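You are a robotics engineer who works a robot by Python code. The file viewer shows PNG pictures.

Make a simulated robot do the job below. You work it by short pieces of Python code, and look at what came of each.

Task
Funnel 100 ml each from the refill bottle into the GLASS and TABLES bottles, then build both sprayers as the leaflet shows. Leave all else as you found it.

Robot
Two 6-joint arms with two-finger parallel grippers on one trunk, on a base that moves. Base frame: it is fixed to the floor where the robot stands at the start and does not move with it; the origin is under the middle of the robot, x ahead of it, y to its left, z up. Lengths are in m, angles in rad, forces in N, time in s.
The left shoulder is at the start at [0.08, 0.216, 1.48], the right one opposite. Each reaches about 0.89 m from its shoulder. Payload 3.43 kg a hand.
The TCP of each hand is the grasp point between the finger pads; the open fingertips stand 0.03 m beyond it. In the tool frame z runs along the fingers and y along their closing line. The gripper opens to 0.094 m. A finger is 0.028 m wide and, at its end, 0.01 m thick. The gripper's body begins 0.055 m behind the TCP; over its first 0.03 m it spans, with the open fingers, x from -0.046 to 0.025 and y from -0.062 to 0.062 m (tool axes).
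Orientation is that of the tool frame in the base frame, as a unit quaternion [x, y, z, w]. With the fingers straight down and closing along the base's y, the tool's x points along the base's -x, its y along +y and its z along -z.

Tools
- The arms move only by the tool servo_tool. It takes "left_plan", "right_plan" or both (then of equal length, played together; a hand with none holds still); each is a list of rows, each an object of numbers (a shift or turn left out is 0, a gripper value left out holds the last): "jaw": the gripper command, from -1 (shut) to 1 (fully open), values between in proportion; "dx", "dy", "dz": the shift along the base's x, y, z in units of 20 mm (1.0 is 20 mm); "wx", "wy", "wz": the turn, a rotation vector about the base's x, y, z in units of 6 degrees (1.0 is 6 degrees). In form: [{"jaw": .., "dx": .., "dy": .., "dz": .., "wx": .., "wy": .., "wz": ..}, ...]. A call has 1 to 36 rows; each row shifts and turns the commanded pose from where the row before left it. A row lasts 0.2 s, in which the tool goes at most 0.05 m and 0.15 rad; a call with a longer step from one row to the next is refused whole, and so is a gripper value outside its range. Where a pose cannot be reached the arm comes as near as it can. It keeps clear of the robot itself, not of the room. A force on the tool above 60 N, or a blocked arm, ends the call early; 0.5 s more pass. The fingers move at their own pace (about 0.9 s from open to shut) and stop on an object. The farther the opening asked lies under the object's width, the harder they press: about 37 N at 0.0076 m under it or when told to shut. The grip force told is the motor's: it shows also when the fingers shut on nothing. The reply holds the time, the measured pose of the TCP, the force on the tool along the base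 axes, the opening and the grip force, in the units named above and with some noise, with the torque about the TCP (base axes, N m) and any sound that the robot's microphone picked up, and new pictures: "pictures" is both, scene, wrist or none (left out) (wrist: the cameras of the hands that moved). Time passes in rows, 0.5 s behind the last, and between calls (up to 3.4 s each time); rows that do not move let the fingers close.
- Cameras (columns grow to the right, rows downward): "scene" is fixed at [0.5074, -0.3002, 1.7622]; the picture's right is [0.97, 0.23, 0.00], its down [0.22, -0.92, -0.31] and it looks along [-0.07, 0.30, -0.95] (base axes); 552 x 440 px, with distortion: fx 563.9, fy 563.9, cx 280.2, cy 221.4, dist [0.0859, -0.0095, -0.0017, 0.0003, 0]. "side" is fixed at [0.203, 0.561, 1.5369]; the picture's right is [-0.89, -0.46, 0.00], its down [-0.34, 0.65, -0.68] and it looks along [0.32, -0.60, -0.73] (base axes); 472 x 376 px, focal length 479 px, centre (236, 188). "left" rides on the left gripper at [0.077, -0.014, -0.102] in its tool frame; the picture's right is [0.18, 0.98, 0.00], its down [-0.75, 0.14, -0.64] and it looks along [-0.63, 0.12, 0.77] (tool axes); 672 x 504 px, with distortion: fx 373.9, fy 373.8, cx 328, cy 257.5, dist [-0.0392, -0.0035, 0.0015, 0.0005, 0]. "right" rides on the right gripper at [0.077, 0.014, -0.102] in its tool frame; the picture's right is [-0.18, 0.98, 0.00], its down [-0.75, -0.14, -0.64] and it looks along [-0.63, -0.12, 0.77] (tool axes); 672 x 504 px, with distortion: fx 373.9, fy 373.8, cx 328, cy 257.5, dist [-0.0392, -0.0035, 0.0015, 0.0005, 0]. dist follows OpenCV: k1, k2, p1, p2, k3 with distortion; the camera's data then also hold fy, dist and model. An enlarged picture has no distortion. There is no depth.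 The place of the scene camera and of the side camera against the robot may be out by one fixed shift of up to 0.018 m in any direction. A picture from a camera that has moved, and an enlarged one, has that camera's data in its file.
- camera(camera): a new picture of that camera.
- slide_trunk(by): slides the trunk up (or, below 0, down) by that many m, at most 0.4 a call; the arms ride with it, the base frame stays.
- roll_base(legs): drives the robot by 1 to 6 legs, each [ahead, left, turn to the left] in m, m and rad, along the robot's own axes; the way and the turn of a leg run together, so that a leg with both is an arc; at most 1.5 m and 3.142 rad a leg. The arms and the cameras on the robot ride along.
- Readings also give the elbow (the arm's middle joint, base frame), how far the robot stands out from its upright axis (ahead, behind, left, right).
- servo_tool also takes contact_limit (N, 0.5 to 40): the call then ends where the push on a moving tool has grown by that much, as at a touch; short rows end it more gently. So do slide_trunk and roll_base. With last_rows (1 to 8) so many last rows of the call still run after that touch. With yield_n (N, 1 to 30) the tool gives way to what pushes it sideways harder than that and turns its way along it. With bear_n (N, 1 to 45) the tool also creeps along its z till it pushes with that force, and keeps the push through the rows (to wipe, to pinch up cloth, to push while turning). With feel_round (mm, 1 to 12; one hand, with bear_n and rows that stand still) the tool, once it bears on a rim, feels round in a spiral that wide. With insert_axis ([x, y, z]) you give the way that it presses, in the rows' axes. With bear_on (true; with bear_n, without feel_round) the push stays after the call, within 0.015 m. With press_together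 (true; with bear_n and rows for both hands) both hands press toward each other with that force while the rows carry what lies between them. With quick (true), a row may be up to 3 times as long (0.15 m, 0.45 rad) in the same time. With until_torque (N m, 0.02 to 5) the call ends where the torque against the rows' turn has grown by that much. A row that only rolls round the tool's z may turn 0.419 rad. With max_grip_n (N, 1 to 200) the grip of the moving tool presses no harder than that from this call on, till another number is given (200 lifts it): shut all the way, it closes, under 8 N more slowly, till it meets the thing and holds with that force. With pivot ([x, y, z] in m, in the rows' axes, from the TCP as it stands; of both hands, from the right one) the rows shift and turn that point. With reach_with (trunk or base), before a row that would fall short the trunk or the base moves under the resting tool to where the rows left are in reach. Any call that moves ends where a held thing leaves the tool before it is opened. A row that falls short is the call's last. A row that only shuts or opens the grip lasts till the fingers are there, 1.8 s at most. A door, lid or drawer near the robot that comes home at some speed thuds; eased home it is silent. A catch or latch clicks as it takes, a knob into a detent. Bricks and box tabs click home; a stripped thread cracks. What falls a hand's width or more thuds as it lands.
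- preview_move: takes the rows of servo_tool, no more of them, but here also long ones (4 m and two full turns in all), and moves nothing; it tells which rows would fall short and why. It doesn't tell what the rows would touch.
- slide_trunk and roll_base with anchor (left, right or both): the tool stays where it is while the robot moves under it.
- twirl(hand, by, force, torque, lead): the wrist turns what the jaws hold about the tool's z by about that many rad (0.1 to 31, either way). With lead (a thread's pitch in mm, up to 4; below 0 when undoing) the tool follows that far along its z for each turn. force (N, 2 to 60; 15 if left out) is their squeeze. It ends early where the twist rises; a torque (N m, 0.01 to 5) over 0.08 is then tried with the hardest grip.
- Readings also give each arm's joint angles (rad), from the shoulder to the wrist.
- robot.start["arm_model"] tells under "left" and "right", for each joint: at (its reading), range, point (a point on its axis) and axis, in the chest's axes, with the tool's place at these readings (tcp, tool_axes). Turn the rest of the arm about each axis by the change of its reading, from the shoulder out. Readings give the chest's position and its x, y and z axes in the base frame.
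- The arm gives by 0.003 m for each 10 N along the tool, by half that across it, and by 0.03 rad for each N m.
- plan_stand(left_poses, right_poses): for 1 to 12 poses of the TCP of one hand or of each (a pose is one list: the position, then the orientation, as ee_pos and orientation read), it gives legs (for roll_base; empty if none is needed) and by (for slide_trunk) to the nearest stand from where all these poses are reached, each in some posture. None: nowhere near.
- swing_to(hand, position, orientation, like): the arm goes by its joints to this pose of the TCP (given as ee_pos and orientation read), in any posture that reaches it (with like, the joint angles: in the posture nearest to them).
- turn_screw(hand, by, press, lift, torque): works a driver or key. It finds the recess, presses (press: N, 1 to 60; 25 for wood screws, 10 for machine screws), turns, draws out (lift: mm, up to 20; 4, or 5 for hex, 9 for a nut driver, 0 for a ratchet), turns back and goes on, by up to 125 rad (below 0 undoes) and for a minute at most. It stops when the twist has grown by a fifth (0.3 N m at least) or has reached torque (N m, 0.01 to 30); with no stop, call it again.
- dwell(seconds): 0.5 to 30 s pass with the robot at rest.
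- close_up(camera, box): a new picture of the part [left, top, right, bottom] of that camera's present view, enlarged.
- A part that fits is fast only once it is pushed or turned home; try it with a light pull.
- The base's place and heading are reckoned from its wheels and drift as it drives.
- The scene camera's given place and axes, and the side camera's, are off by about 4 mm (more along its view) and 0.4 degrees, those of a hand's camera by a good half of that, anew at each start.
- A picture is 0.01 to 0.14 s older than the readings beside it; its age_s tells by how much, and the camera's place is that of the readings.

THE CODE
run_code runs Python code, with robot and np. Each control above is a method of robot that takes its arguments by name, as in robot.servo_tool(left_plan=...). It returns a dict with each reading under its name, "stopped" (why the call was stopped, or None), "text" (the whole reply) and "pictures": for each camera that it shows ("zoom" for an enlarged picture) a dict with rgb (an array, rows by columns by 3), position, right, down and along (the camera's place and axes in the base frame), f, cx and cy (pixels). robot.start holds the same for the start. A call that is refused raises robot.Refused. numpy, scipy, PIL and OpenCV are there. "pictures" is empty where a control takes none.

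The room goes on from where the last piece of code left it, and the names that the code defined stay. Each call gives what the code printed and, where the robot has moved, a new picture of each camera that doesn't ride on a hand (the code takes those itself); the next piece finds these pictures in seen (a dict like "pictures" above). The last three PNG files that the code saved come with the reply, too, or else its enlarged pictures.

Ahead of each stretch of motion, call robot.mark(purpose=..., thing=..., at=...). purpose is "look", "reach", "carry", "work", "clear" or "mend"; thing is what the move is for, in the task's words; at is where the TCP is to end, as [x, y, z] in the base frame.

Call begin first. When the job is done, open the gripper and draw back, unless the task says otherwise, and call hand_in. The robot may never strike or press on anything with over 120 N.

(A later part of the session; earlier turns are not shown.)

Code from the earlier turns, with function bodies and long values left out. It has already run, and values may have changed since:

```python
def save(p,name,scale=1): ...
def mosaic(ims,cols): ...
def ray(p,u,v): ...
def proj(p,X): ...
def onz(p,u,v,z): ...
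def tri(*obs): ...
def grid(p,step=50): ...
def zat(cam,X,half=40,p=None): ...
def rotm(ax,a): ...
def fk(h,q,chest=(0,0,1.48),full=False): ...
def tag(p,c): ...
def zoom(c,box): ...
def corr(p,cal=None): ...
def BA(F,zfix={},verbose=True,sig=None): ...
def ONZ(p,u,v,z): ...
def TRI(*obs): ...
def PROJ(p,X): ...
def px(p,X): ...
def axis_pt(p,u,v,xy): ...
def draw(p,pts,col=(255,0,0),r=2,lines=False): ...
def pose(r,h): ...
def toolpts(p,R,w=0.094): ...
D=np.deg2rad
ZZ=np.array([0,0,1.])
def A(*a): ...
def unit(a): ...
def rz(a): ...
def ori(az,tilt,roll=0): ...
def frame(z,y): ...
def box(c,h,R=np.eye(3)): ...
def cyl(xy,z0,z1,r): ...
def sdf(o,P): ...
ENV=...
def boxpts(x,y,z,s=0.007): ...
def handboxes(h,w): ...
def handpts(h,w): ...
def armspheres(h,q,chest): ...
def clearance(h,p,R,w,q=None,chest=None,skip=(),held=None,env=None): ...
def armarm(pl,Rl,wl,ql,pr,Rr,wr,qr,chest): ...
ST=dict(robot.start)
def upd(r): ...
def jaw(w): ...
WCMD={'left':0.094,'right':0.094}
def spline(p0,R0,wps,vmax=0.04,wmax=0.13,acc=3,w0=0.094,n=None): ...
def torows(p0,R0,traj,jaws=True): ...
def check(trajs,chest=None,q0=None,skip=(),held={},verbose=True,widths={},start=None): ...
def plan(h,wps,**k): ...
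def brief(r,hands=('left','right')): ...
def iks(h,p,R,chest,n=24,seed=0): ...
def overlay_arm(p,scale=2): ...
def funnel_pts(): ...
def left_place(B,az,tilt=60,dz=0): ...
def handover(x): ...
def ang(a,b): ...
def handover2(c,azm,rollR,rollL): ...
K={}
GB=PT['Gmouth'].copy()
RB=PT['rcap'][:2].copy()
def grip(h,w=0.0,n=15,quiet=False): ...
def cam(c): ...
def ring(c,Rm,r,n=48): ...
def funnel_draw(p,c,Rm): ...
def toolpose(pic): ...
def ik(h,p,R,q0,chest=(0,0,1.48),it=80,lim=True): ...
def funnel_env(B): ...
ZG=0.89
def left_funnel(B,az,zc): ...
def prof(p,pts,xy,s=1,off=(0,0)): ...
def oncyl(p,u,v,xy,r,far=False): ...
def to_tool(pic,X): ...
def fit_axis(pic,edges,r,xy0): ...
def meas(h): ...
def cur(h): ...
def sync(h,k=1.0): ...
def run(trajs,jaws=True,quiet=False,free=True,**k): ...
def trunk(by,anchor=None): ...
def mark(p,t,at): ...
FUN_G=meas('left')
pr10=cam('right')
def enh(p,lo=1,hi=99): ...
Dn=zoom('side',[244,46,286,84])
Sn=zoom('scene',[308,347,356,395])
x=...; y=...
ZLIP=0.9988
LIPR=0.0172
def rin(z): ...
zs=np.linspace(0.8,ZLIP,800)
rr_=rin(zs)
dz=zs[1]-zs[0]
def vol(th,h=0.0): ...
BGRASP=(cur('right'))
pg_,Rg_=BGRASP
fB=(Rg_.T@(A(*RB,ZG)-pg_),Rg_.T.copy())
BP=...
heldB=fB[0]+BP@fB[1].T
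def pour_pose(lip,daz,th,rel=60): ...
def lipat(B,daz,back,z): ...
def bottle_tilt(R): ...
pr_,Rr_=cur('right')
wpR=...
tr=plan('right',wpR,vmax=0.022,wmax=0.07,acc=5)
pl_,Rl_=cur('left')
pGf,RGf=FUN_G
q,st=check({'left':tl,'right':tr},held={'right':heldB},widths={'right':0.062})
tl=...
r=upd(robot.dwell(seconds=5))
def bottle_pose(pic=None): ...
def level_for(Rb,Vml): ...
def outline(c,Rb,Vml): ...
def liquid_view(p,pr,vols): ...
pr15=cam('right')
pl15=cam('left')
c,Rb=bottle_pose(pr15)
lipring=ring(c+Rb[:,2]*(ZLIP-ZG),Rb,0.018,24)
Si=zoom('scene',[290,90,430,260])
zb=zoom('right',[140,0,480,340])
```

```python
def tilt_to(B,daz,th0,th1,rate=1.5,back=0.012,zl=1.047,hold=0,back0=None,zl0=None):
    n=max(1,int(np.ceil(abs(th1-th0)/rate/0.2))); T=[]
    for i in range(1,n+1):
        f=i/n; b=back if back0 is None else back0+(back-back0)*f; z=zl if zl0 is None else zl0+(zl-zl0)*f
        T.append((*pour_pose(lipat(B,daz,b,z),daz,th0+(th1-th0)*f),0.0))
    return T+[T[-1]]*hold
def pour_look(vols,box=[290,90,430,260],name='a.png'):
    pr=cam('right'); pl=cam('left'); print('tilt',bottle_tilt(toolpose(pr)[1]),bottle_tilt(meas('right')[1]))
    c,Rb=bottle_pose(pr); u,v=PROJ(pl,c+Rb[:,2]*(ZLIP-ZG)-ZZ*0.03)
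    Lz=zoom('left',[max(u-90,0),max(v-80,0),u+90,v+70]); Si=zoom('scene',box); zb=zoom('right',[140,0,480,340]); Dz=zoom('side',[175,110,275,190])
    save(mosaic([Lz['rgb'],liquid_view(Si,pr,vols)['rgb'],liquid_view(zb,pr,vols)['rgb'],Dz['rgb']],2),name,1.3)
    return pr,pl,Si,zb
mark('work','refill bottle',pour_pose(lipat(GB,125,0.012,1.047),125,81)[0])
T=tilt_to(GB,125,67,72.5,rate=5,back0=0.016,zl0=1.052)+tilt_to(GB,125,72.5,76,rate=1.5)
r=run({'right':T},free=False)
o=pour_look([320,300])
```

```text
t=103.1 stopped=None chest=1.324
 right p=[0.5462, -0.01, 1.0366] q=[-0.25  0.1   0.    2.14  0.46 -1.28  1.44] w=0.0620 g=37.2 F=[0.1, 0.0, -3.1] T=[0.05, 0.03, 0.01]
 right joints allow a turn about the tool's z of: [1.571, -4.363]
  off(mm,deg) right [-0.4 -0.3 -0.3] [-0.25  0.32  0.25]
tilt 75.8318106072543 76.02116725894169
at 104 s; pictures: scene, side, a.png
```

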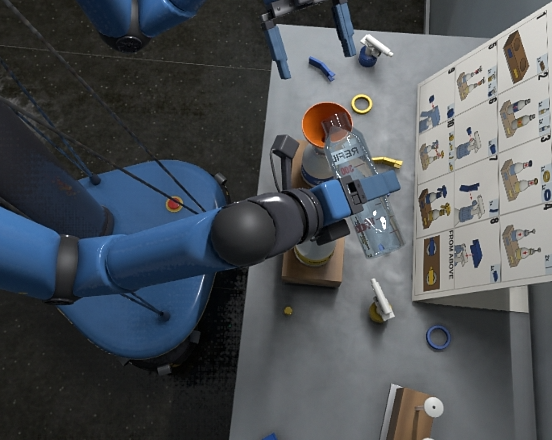

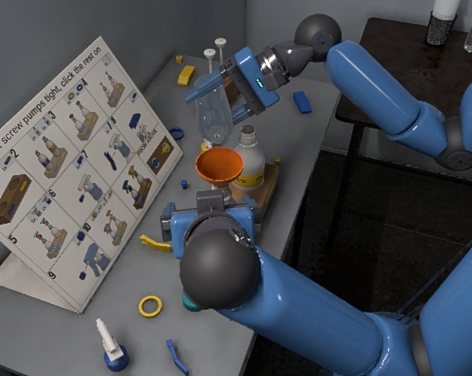

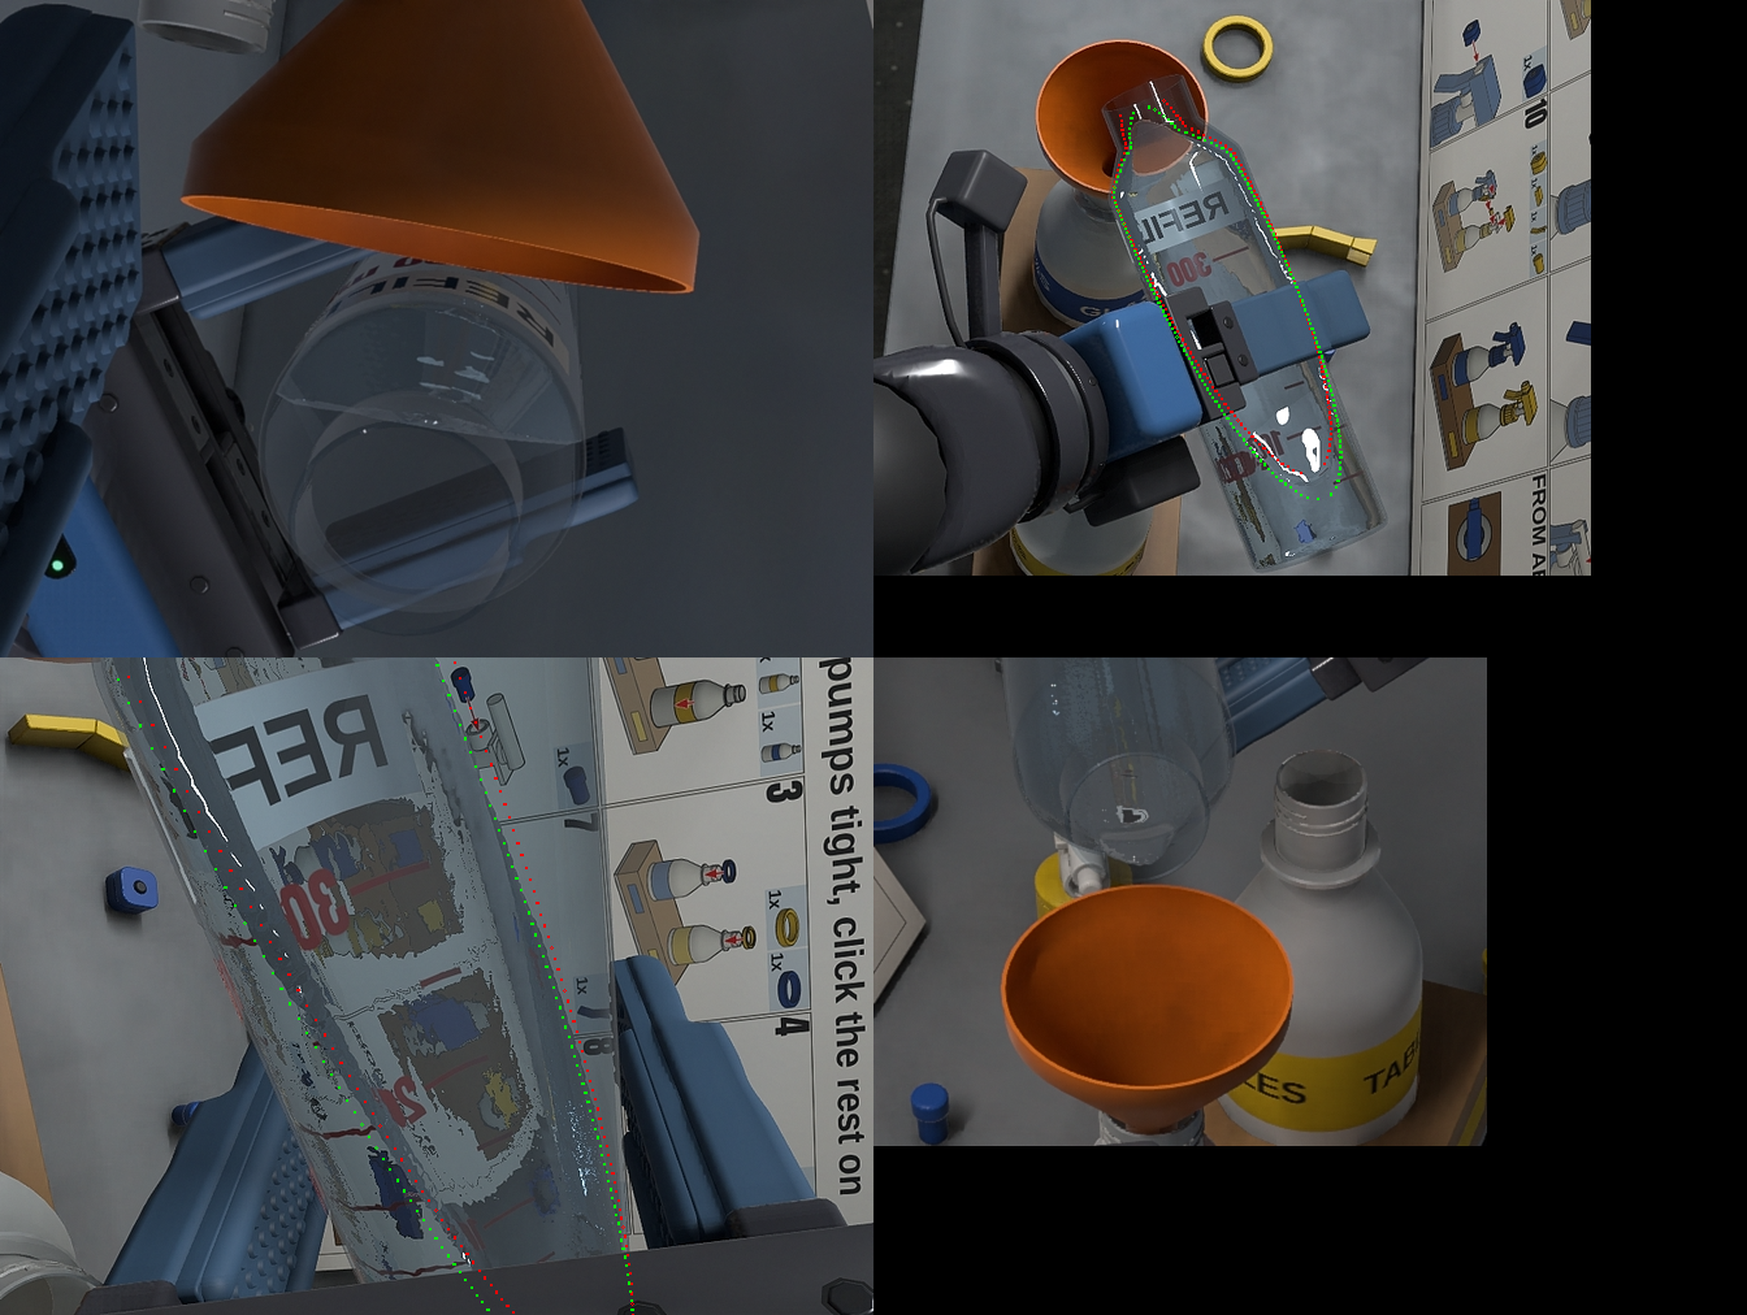

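```python
r=run({'right':tilt_to(GB,125,76,78,rate=1.2,hold=5,zl=1.045,zl0=1.047)},free=False)
o=pour_look([320,290])
```

```text
t=106.4 stopped=None chest=1.324
 right p=[0.5472, -0.0115, 1.0387] q=[-0.25  0.1   0.    2.15  0.43 -1.28  1.43] w=0.0620 g=36.9 F=[0.7, -0.1, -3.3] mean=[-0.06, -0.38, -3.5] T=[0.0, 0.01, -0.03]
 right joints allow a turn about the tool's z of: [1.571, -4.363]
  off(mm,deg) right [ 0.5 -1.5 -0.1] [-0.44  0.22  0.27]
tilt 77.85887228613475 78.2362666818535
at 107 s; pictures: scene, side, a.png
```

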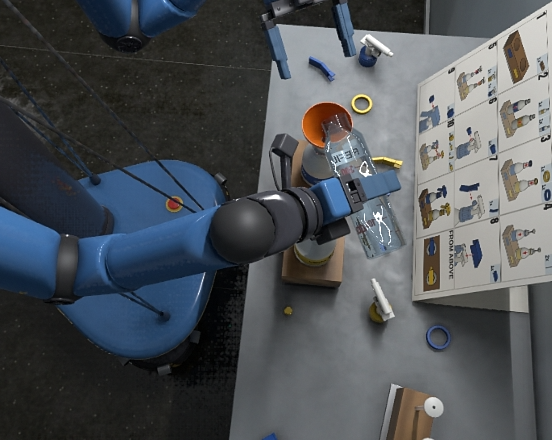

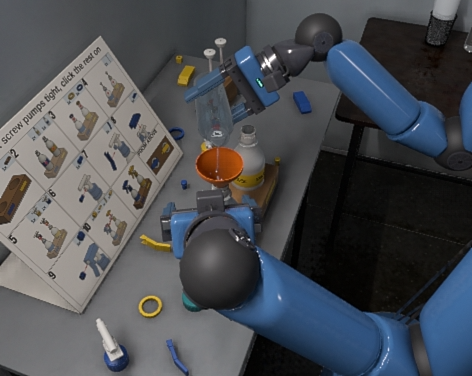

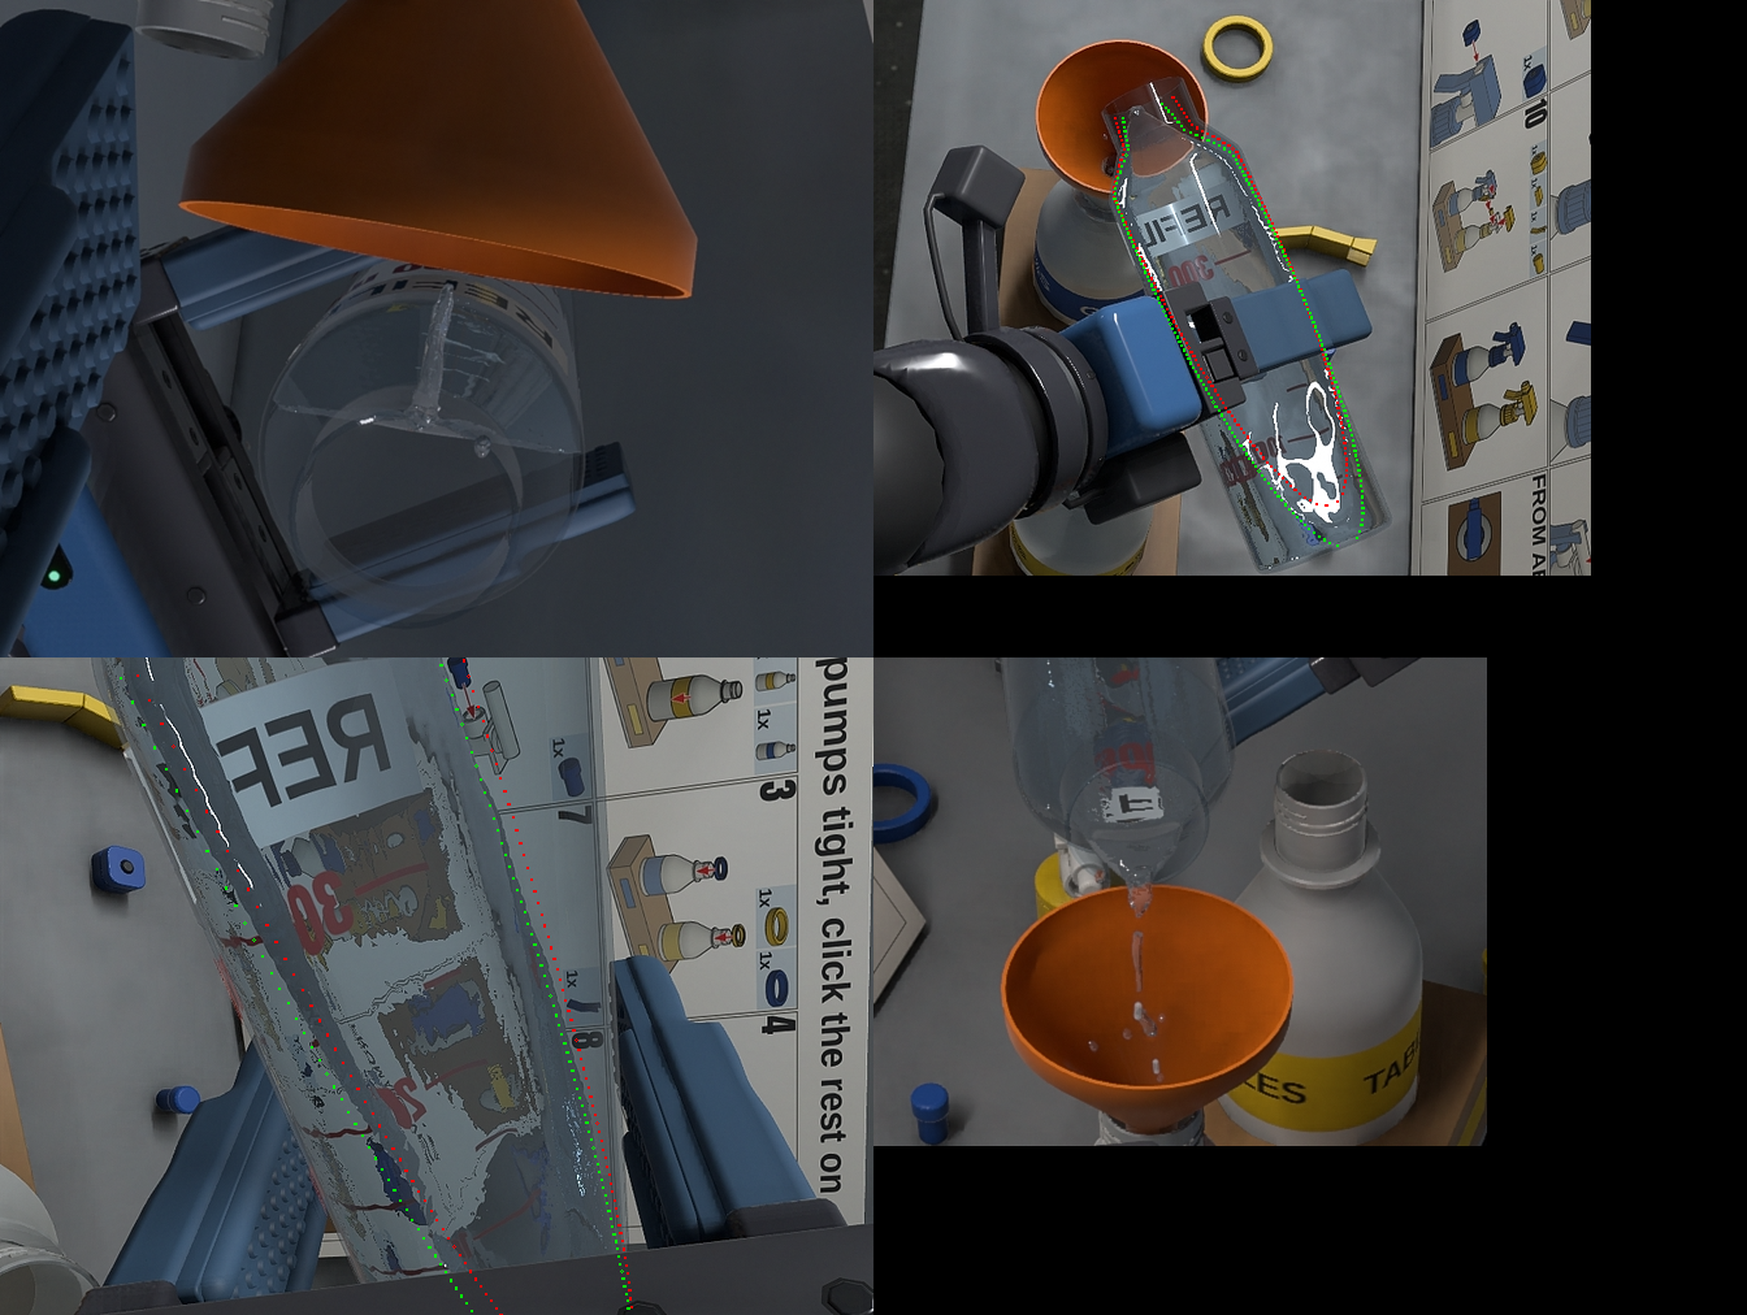

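```python
r=run({'right':tilt_to(GB,125,78,81.5,rate=0.9,hold=3,zl=1.042,zl0=1.045)},free=False)
o=pour_look([280,250],name='a.png')
r=upd(robot.dwell(seconds=3)); print(r['time'],r['right_mean force'])
r=upd(robot.dwell(seconds=8)); print(r['time'],r['right_mean force'])
o=pour_look([250,220],name='b.png')
for h in (0.003,0.004,0.005): print(h,[(th,round(vol(th,h))) for th in (78,81.5,82,82.5,83,83.5,84,87,88,88.5,89,89.5)])
```

```text
t=115.5 stopped=None chest=1.324
 right p=[0.5465, -0.0095, 1.041] q=[-0.27  0.1   0.    2.17  0.38 -1.28  1.4 ] w=0.0620 g=36.6 F=[0.9, 0.4, -2.6] mean=[-0.33, -0.02, -2.59] T=[0.05, 0.0, 0.02]
 right joints allow a turn about the tool's z of: [1.571, -4.363]
  off(mm,deg) right [-0.3  0.6 -1.6] [-0.2  -0.06  0.25]
tilt 81.52319244687371 81.6951392018175
121.2 [0.01, -0.02, -2.5]
129.4 [0.01, -0.03, -2.56]
tilt 81.52073048289573 81.6951392018175
0.003 [(78, 297), (81.5, 237), (82, 228), (82.5, 219), (83, 209), (83.5, 200), (84, 190), (87, 134), (88, 116), (88.5, 107), (89, 98), (89.5, 90)]
0.004 [(78, 305), (81.5, 247), (82, 238), (82.5, 229), (83, 219), (83.5, 210), (84, 200), (87, 144), (88, 125), (88.5, 117), (89, 108), (89.5, 99)]
0.005 [(78, 314), (81.5, 257), (82, 248), (82.5, 239), (83, 229), (83.5, 220), (84, 211), (87, 154), (88, 135), (88.5, 126), (89, 117), (89.5, 108)]
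at 129 s; pictures: scene, side, a.png, b.png
```

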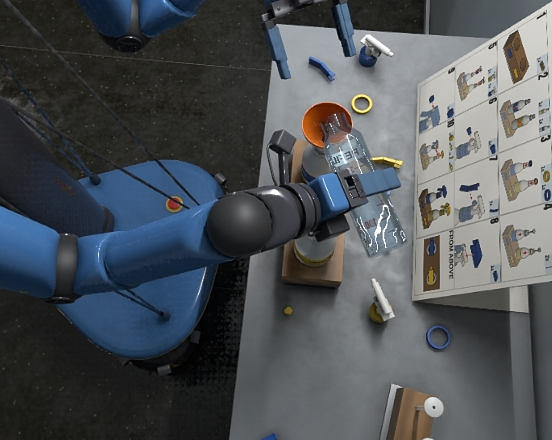

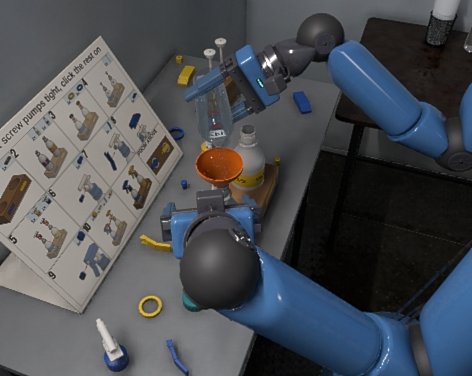

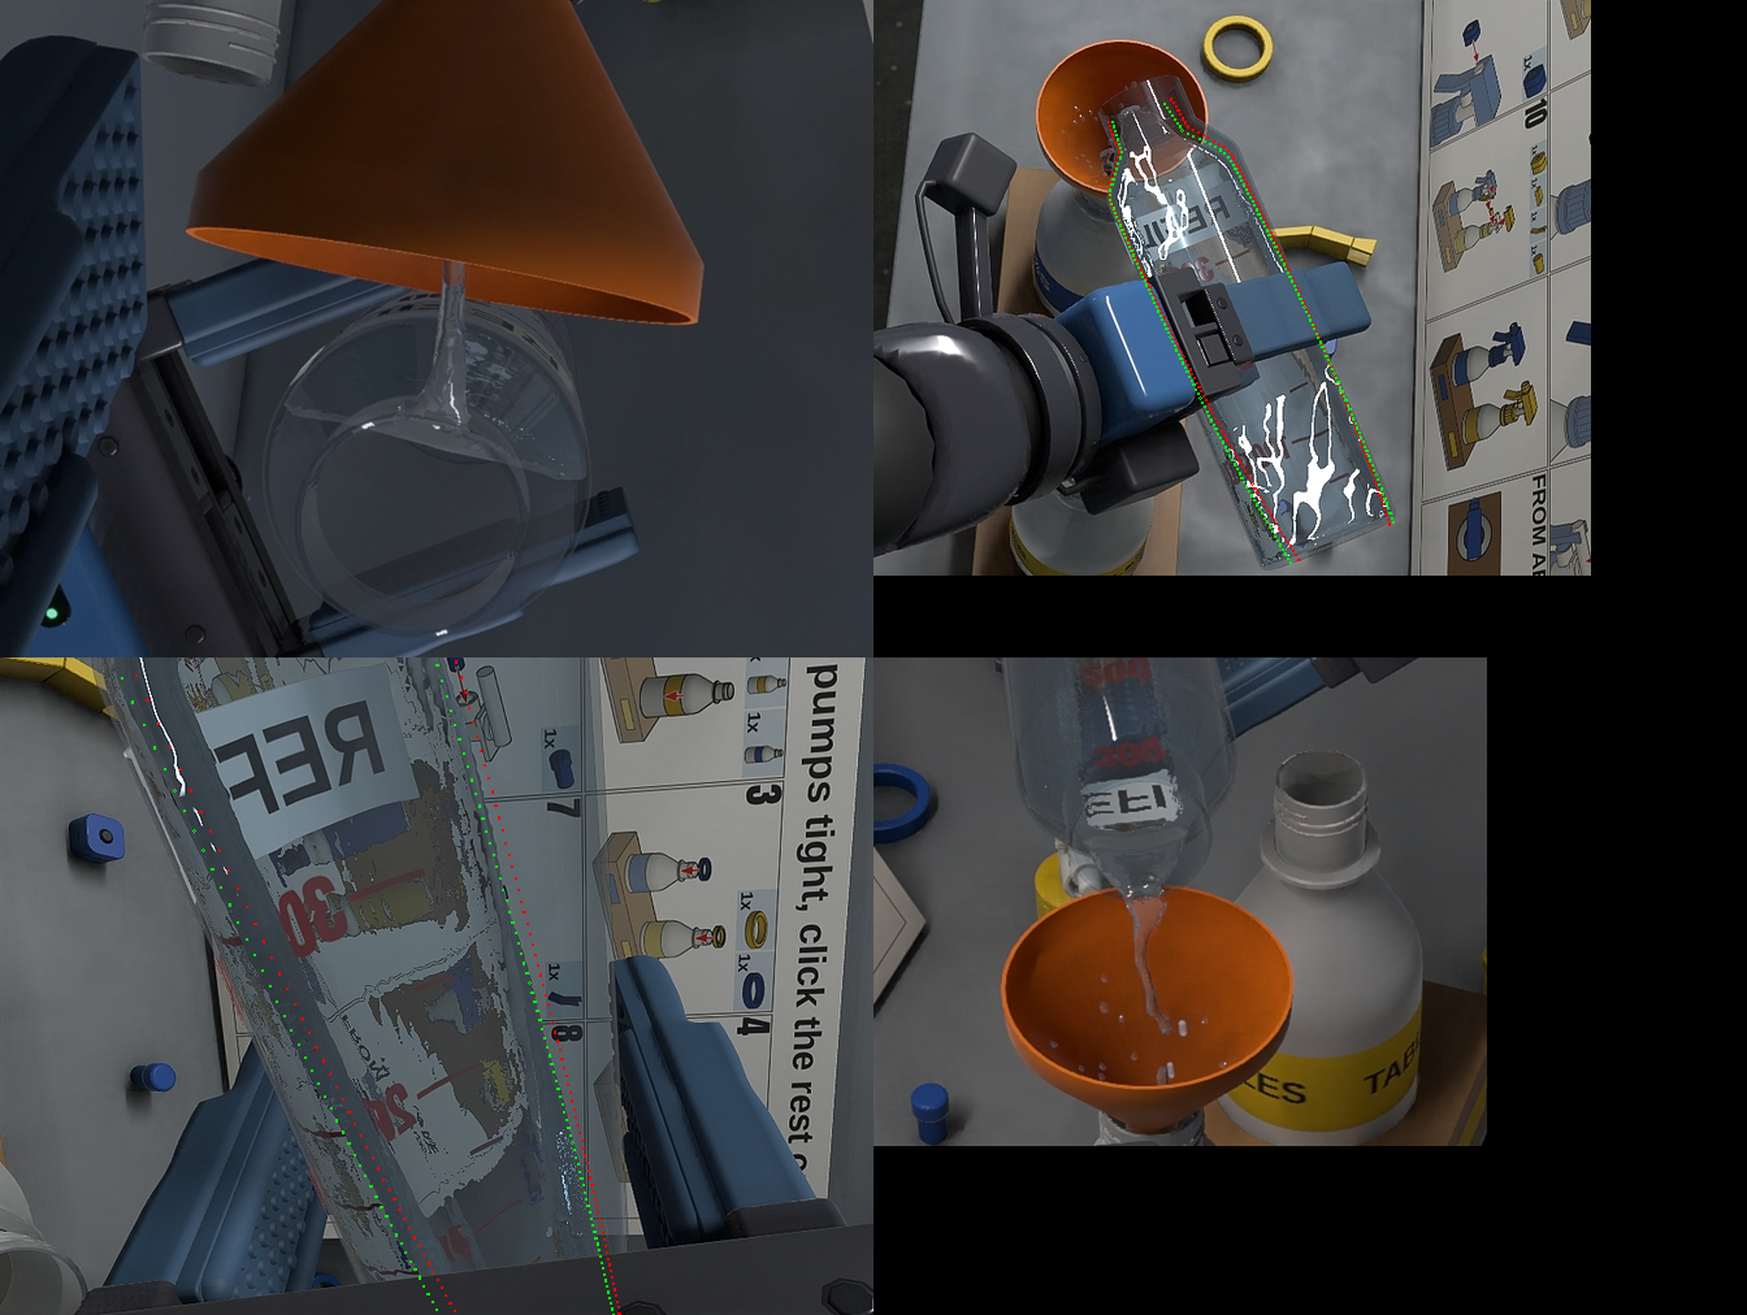

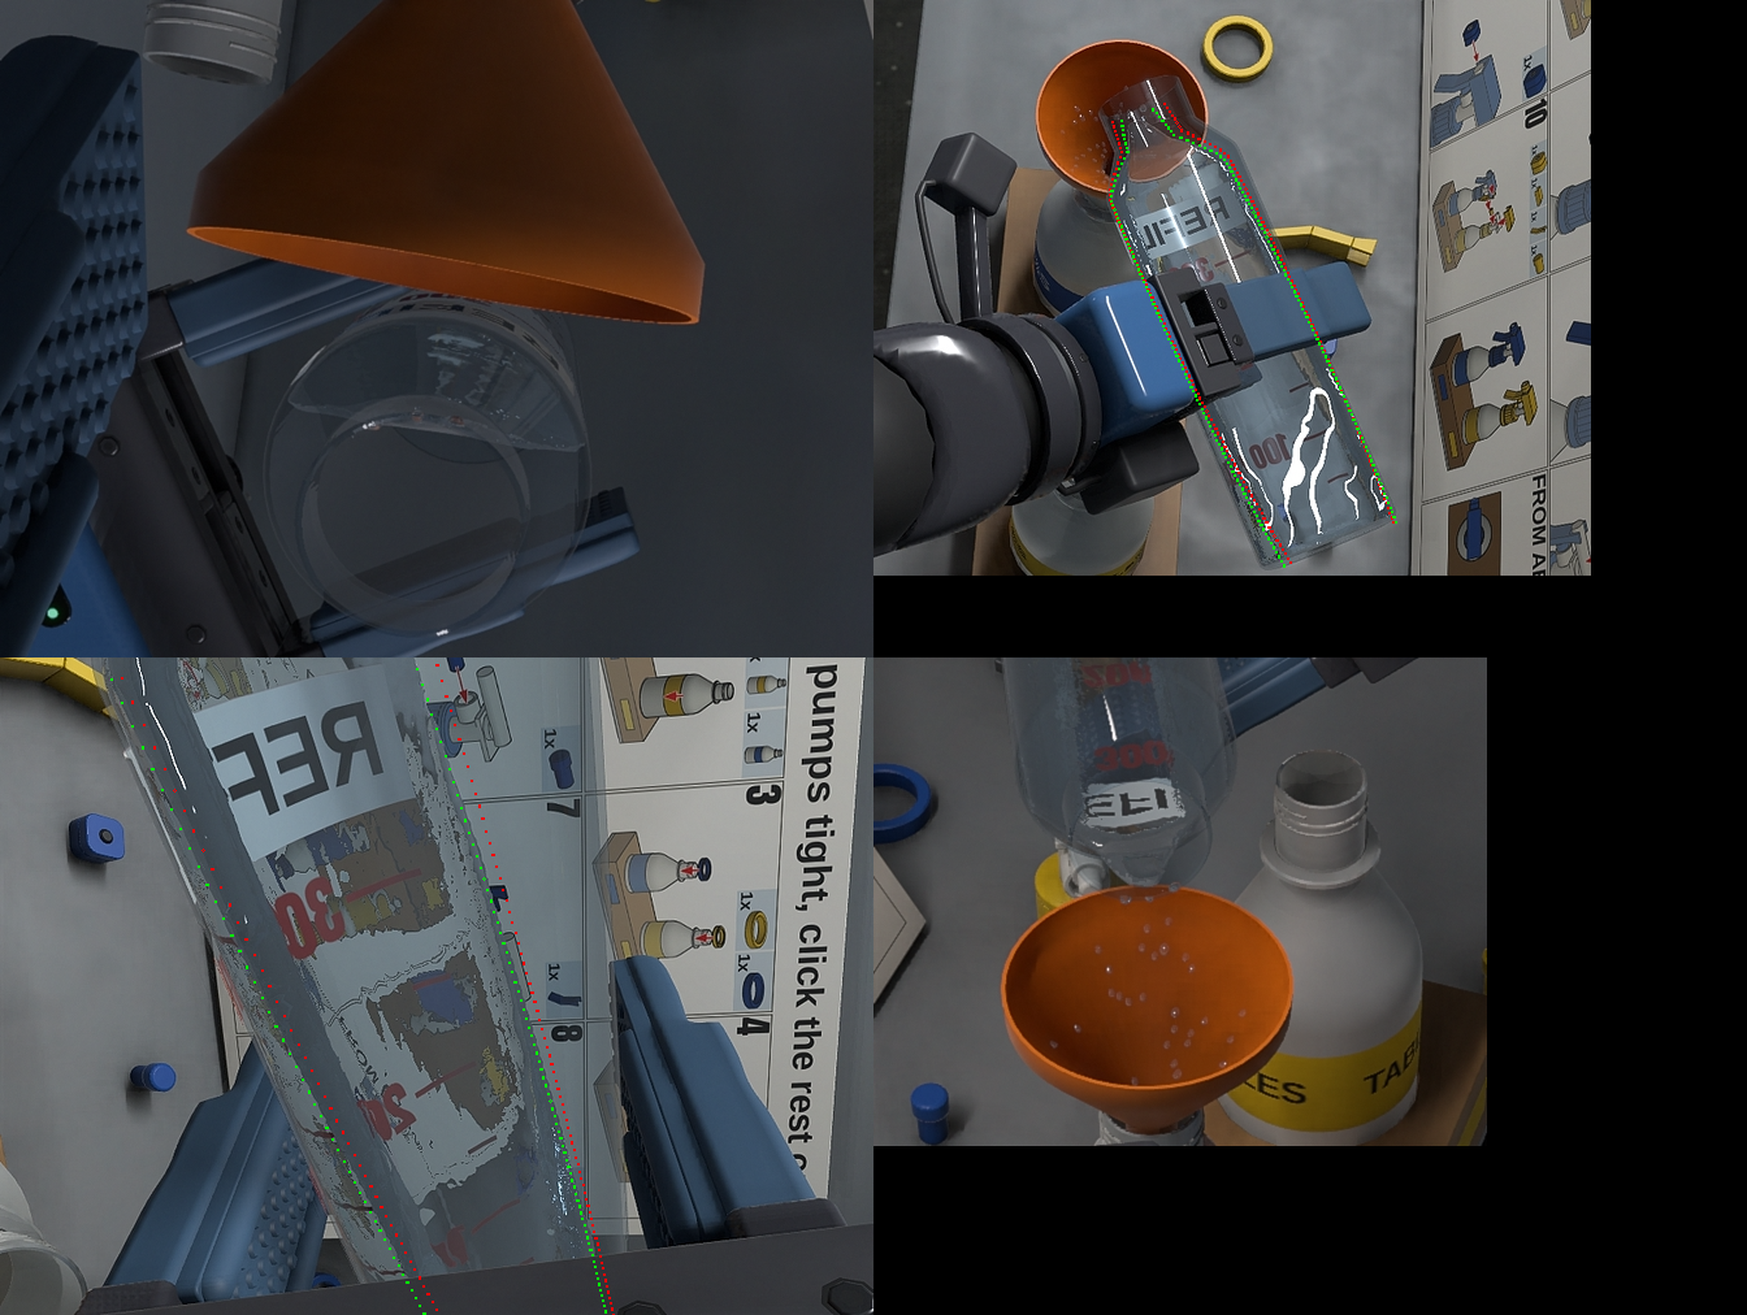

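```python
r=run({'right':tilt_to(GB,125,81.5,82.8,rate=1.0,hold=1,zl=1.042)},free=False)
r=upd(robot.dwell(seconds=4)); print(r['time'],r['right_mean force'])
r=upd(robot.dwell(seconds=6)); print(r['time'],r['right_mean force'])
o=pour_look([220,200],name='b.png')
```

```text
t=131.3 stopped=None chest=1.324
 right p=[0.5462, -0.0106, 1.0453] q=[-0.28  0.11  0.    2.17  0.37 -1.28  1.4 ] w=0.0620 g=36.7 F=[0.4, -0.3, -2.0] T=[0.03, 0.01, -0.02]
 right joints allow a turn about the tool's z of: [1.571, -4.363]
  off(mm,deg) right [-0.6 -0.5  0.2] [-0.06  0.02  0.18]
135.4 [0.06, -0.03, -2.44]
141.6 [0.08, -0.03, -2.3]
tilt 82.48781439090824 82.83626018903408
at 142 s; pictures: scene, side, b.png
```

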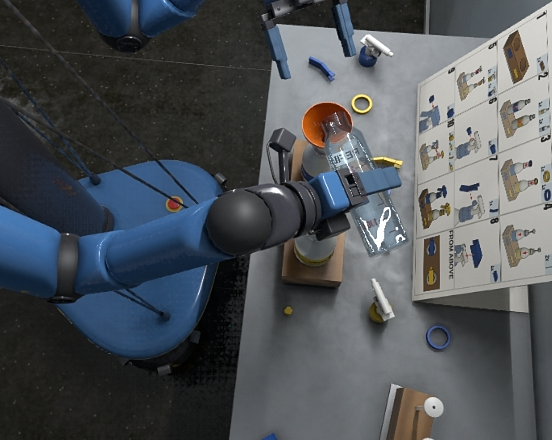

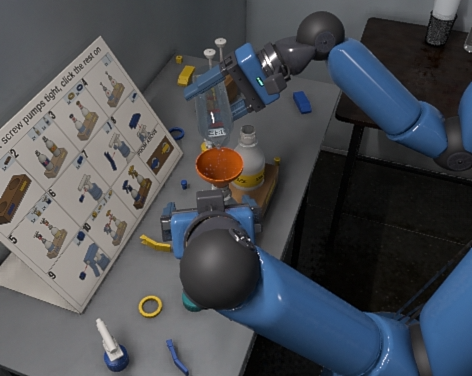

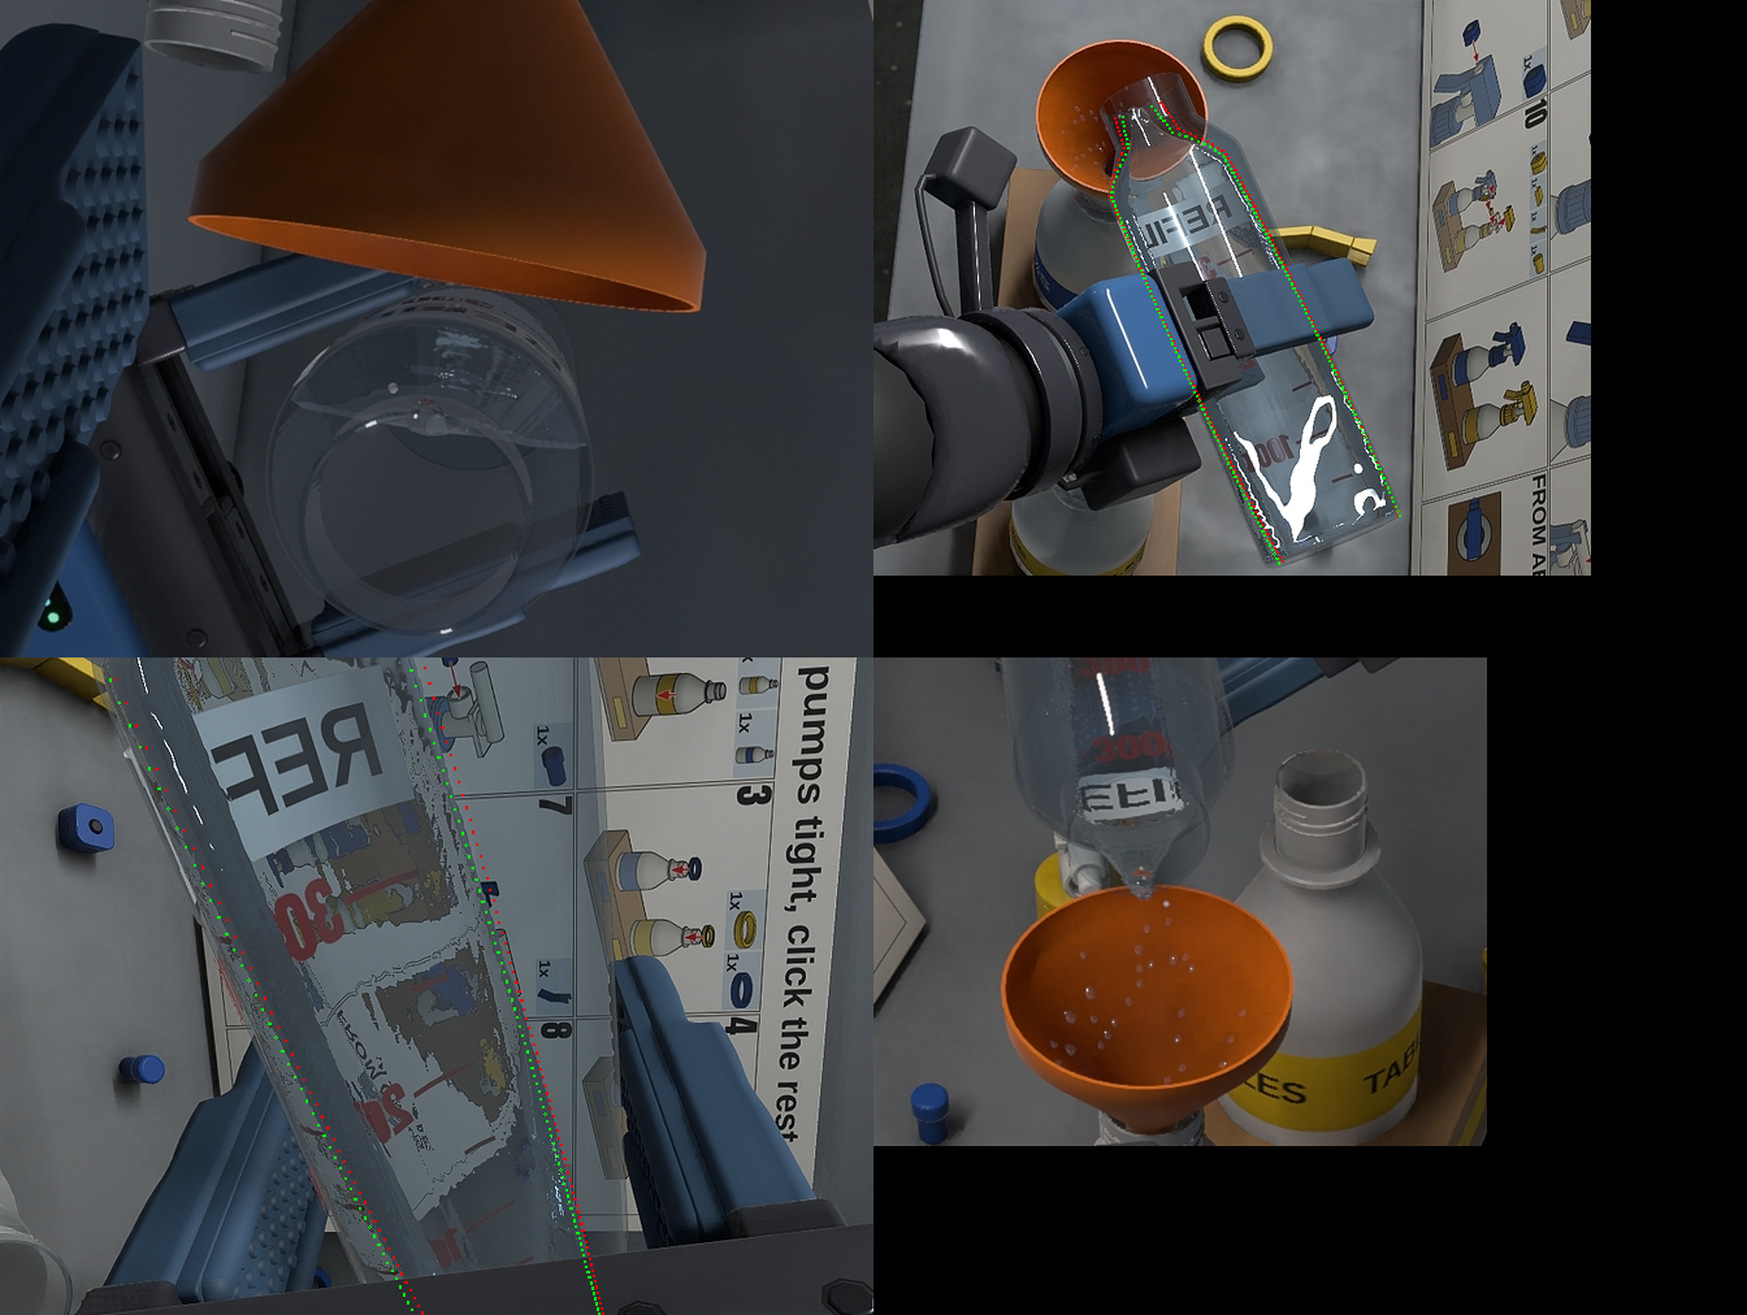

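```python
def upright(xy,zb,gaz):
    Rb=rz(gaz-25); R=Rb@fB[1].T; return A(xy[0],xy[1],zb+ZG-0.8)-R@fB[0],R
T1=tilt_to(GB,125,82.8,72,rate=9,zl=1.048,zl0=1.042)
wp=[pour_pose(lipat(GB,125,0.035,1.075),123,60),pour_pose(A(0.535,-0.07,1.125),112,32),upright((0.565,-0.195),0.89,35)]
T2=spline(*T1[-1][:2],wp,vmax=0.022,wmax=0.07,acc=4,w0=0)
q,st=check({'right':T1+T2},held={'right':heldB},widths={'right':0.062})
mark('carry','refill bottle',T2[-1][0])
r=run({'right':T1+T2})
r=upd(robot.dwell(seconds=3)); print(r['right_mean force'])
pr16=cam('right'); zb=zoom('right',[170,120,450,350]); c,Rb=bottle_pose(pr16); print(bottle_tilt(toolpose(pr16)[1]))
Dz=zat('side',c,45,cam('side'))
save(mosaic([grid(liquid_view(zb,pr16,[230,220,210])),grid(zb),liquid_view(Dz,pr16,[220])['rgb'],Dz['rgb']],2),'a.png',1.4)
```

```text
rows 29 {'right': {'err': 0.0, 'dq': 0.06, 'marg': 0.4, 'err_i': 28, 'dq_i': 13, 'j': (3, 0)}} armarm (0.1354, 'rightcam', 'leftfinger', 0)
  near: [('r', 'fun', 0.0071, 'held', 5), ('r', 'fun2', 0.0214, 'held', 5), ('r', 'Tneck', 0.0241, 'finger', 5), ('r', 'ypump', 0.0358, 'held', 28), ('r', 'Tfl', 0.0434, 'finger', 5), ('r', 'Tsh', 0.0591, 'finger', 11), ('r', 'Tbody', 0.0774, 'finger', 13)]
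  q: {'right': array([ 0.3 , -0.07,  0.  ,  1.81,  1.43, -0.92,  1.79])}
t=147.8 stopped=None chest=1.324
 right p=[0.5639, -0.1955, 0.9797] q=[ 0.3  -0.07  0.    1.82  1.42 -0.92  1.8 ] w=0.0618 g=36.6 F=[-0.3, -0.1, -1.9] T=[0.01, 0.01, 0.0]
 right joints allow a turn about the tool's z of: [1.222, -4.712]
  off(mm,deg) right [-1.4 -0.7  0.8] [-0.23  0.04 -0.01]
[-0.21, -0.07, -2.49]
0.24999262798577152
at 151 s; pictures: scene, side, a.png
```

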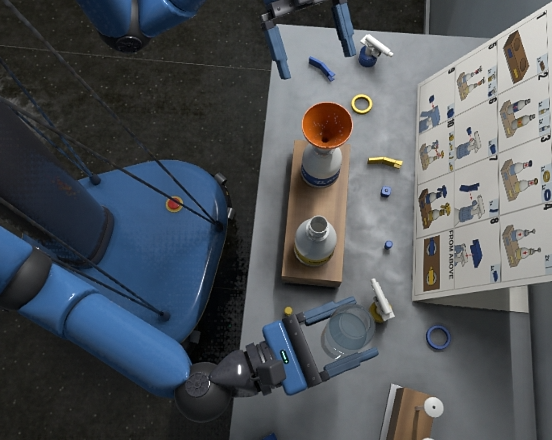

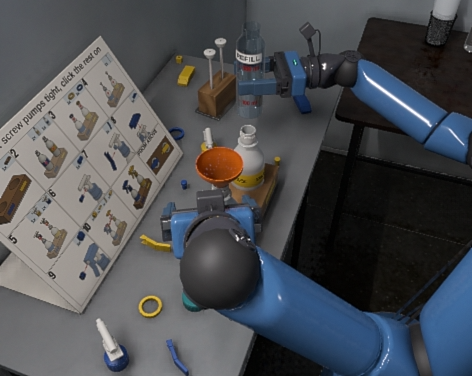

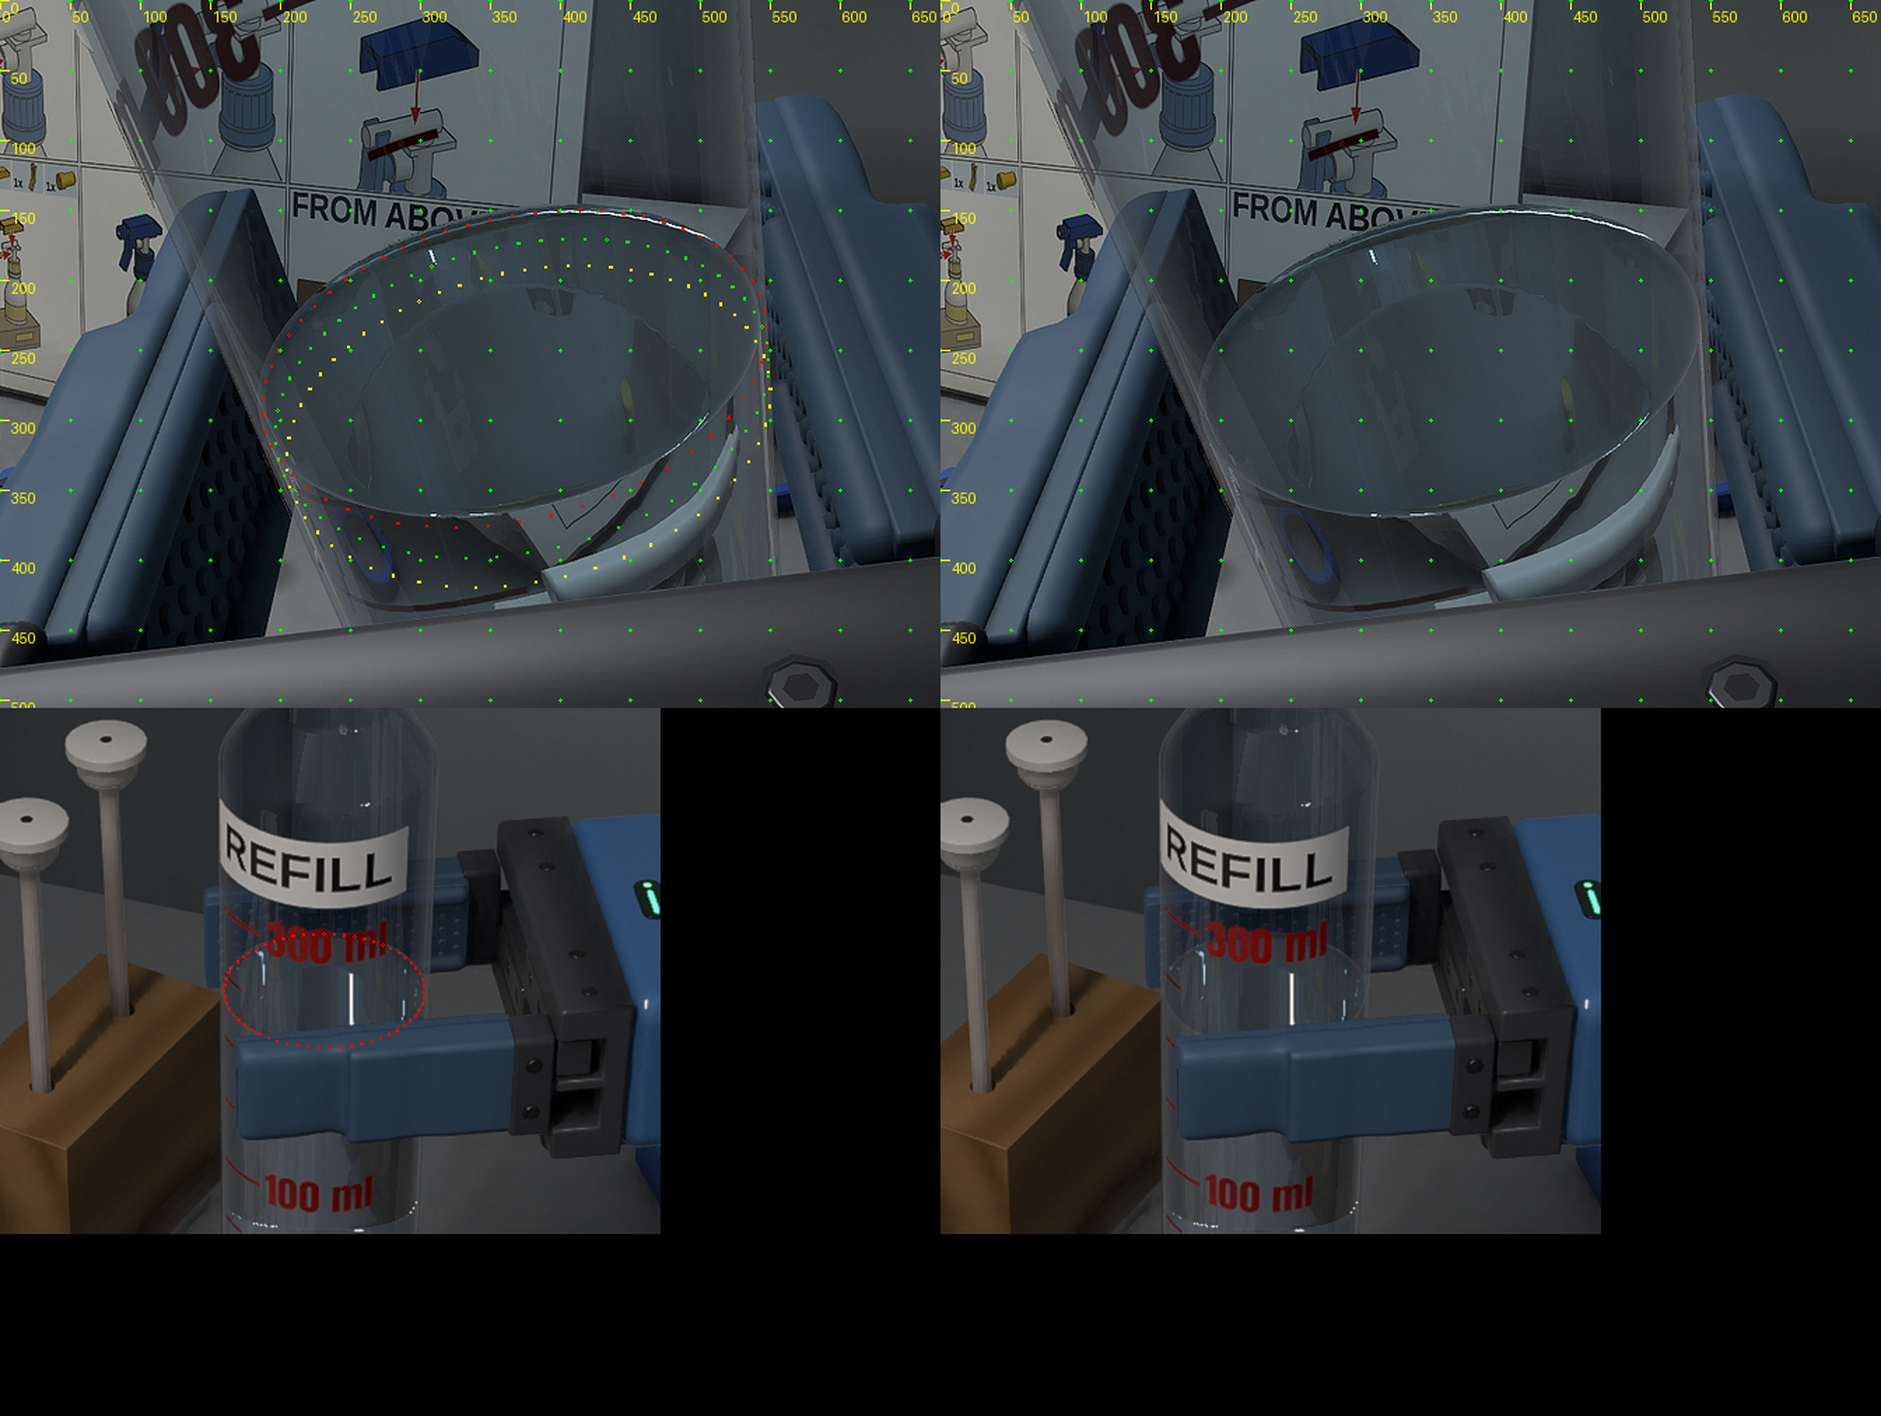

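```python
def oncyl_b(p,pr,u,v,r,far):
    c,Rb=bottle_pose(pr); o,d=ray(corr(p),u,v); o=(o-c)@Rb; d=d@Rb
    a=d[:2]@d[:2]; b=o[:2]@d[:2]; cc=o[:2]@o[:2]-r*r
    t=(-b+(1 if far else -1)*np.sqrt(b*b-a*cc))/a; return (o+t*d)[2]+ZG
zc=zoom('right',[130,0,450,300]); save(mosaic([pr10['rgb'],pr16['rgb']],2),'a.png',1.4); save(grid(zc),'b.png',2)
print('level far',[round(oncyl_b(zb,pr16,(u-941)/1.4,v/1.4,0.0277,True),4) for u,v in ((1340,240),(1420,215),(1510,206),(1600,215))])
print('level near',[round(oncyl_b(zb,pr16,(u-941)/1.4,v/1.4,0.0277,False),4) for u,v in ((1300,505),(1390,517),(1480,508),(1570,475))])
print('250 tick',[round(oncyl_b(zb,pr16,(u-941)/1.4,v/1.4,0.0287,True),4) for u,v in ((1310,156),(1378,133))])
print('start far',[round(oncyl_b(pr10,pr10,u/2,v/2,0.0277,True),4) for u,v in ((550,193),(660,172),(730,173))],'near',[round(oncyl_b(pr10,pr10,u/2,v/2,0.0277,False),4) for u,v in ((480,342),(560,341),(680,312))])
print('ratio',(0.9243-0.8414)/200)
```

```text
level far [np.float64(0.8967), np.float64(0.8964), np.float64(0.8961), np.float64(0.8962)]
level near [np.float64(0.8965), np.float64(0.8966), np.float64(0.8965), np.float64(0.8968)]
250 tick [np.float64(0.9083), np.float64(0.9081)]
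start far [np.float64(0.9331), np.float64(0.9331), np.float64(0.933)] near [np.float64(0.9328), np.float64(0.9323), np.float64(0.9322)]
ratio 0.0004144999999999999
at 151 s; pictures: a.png, b.png
```

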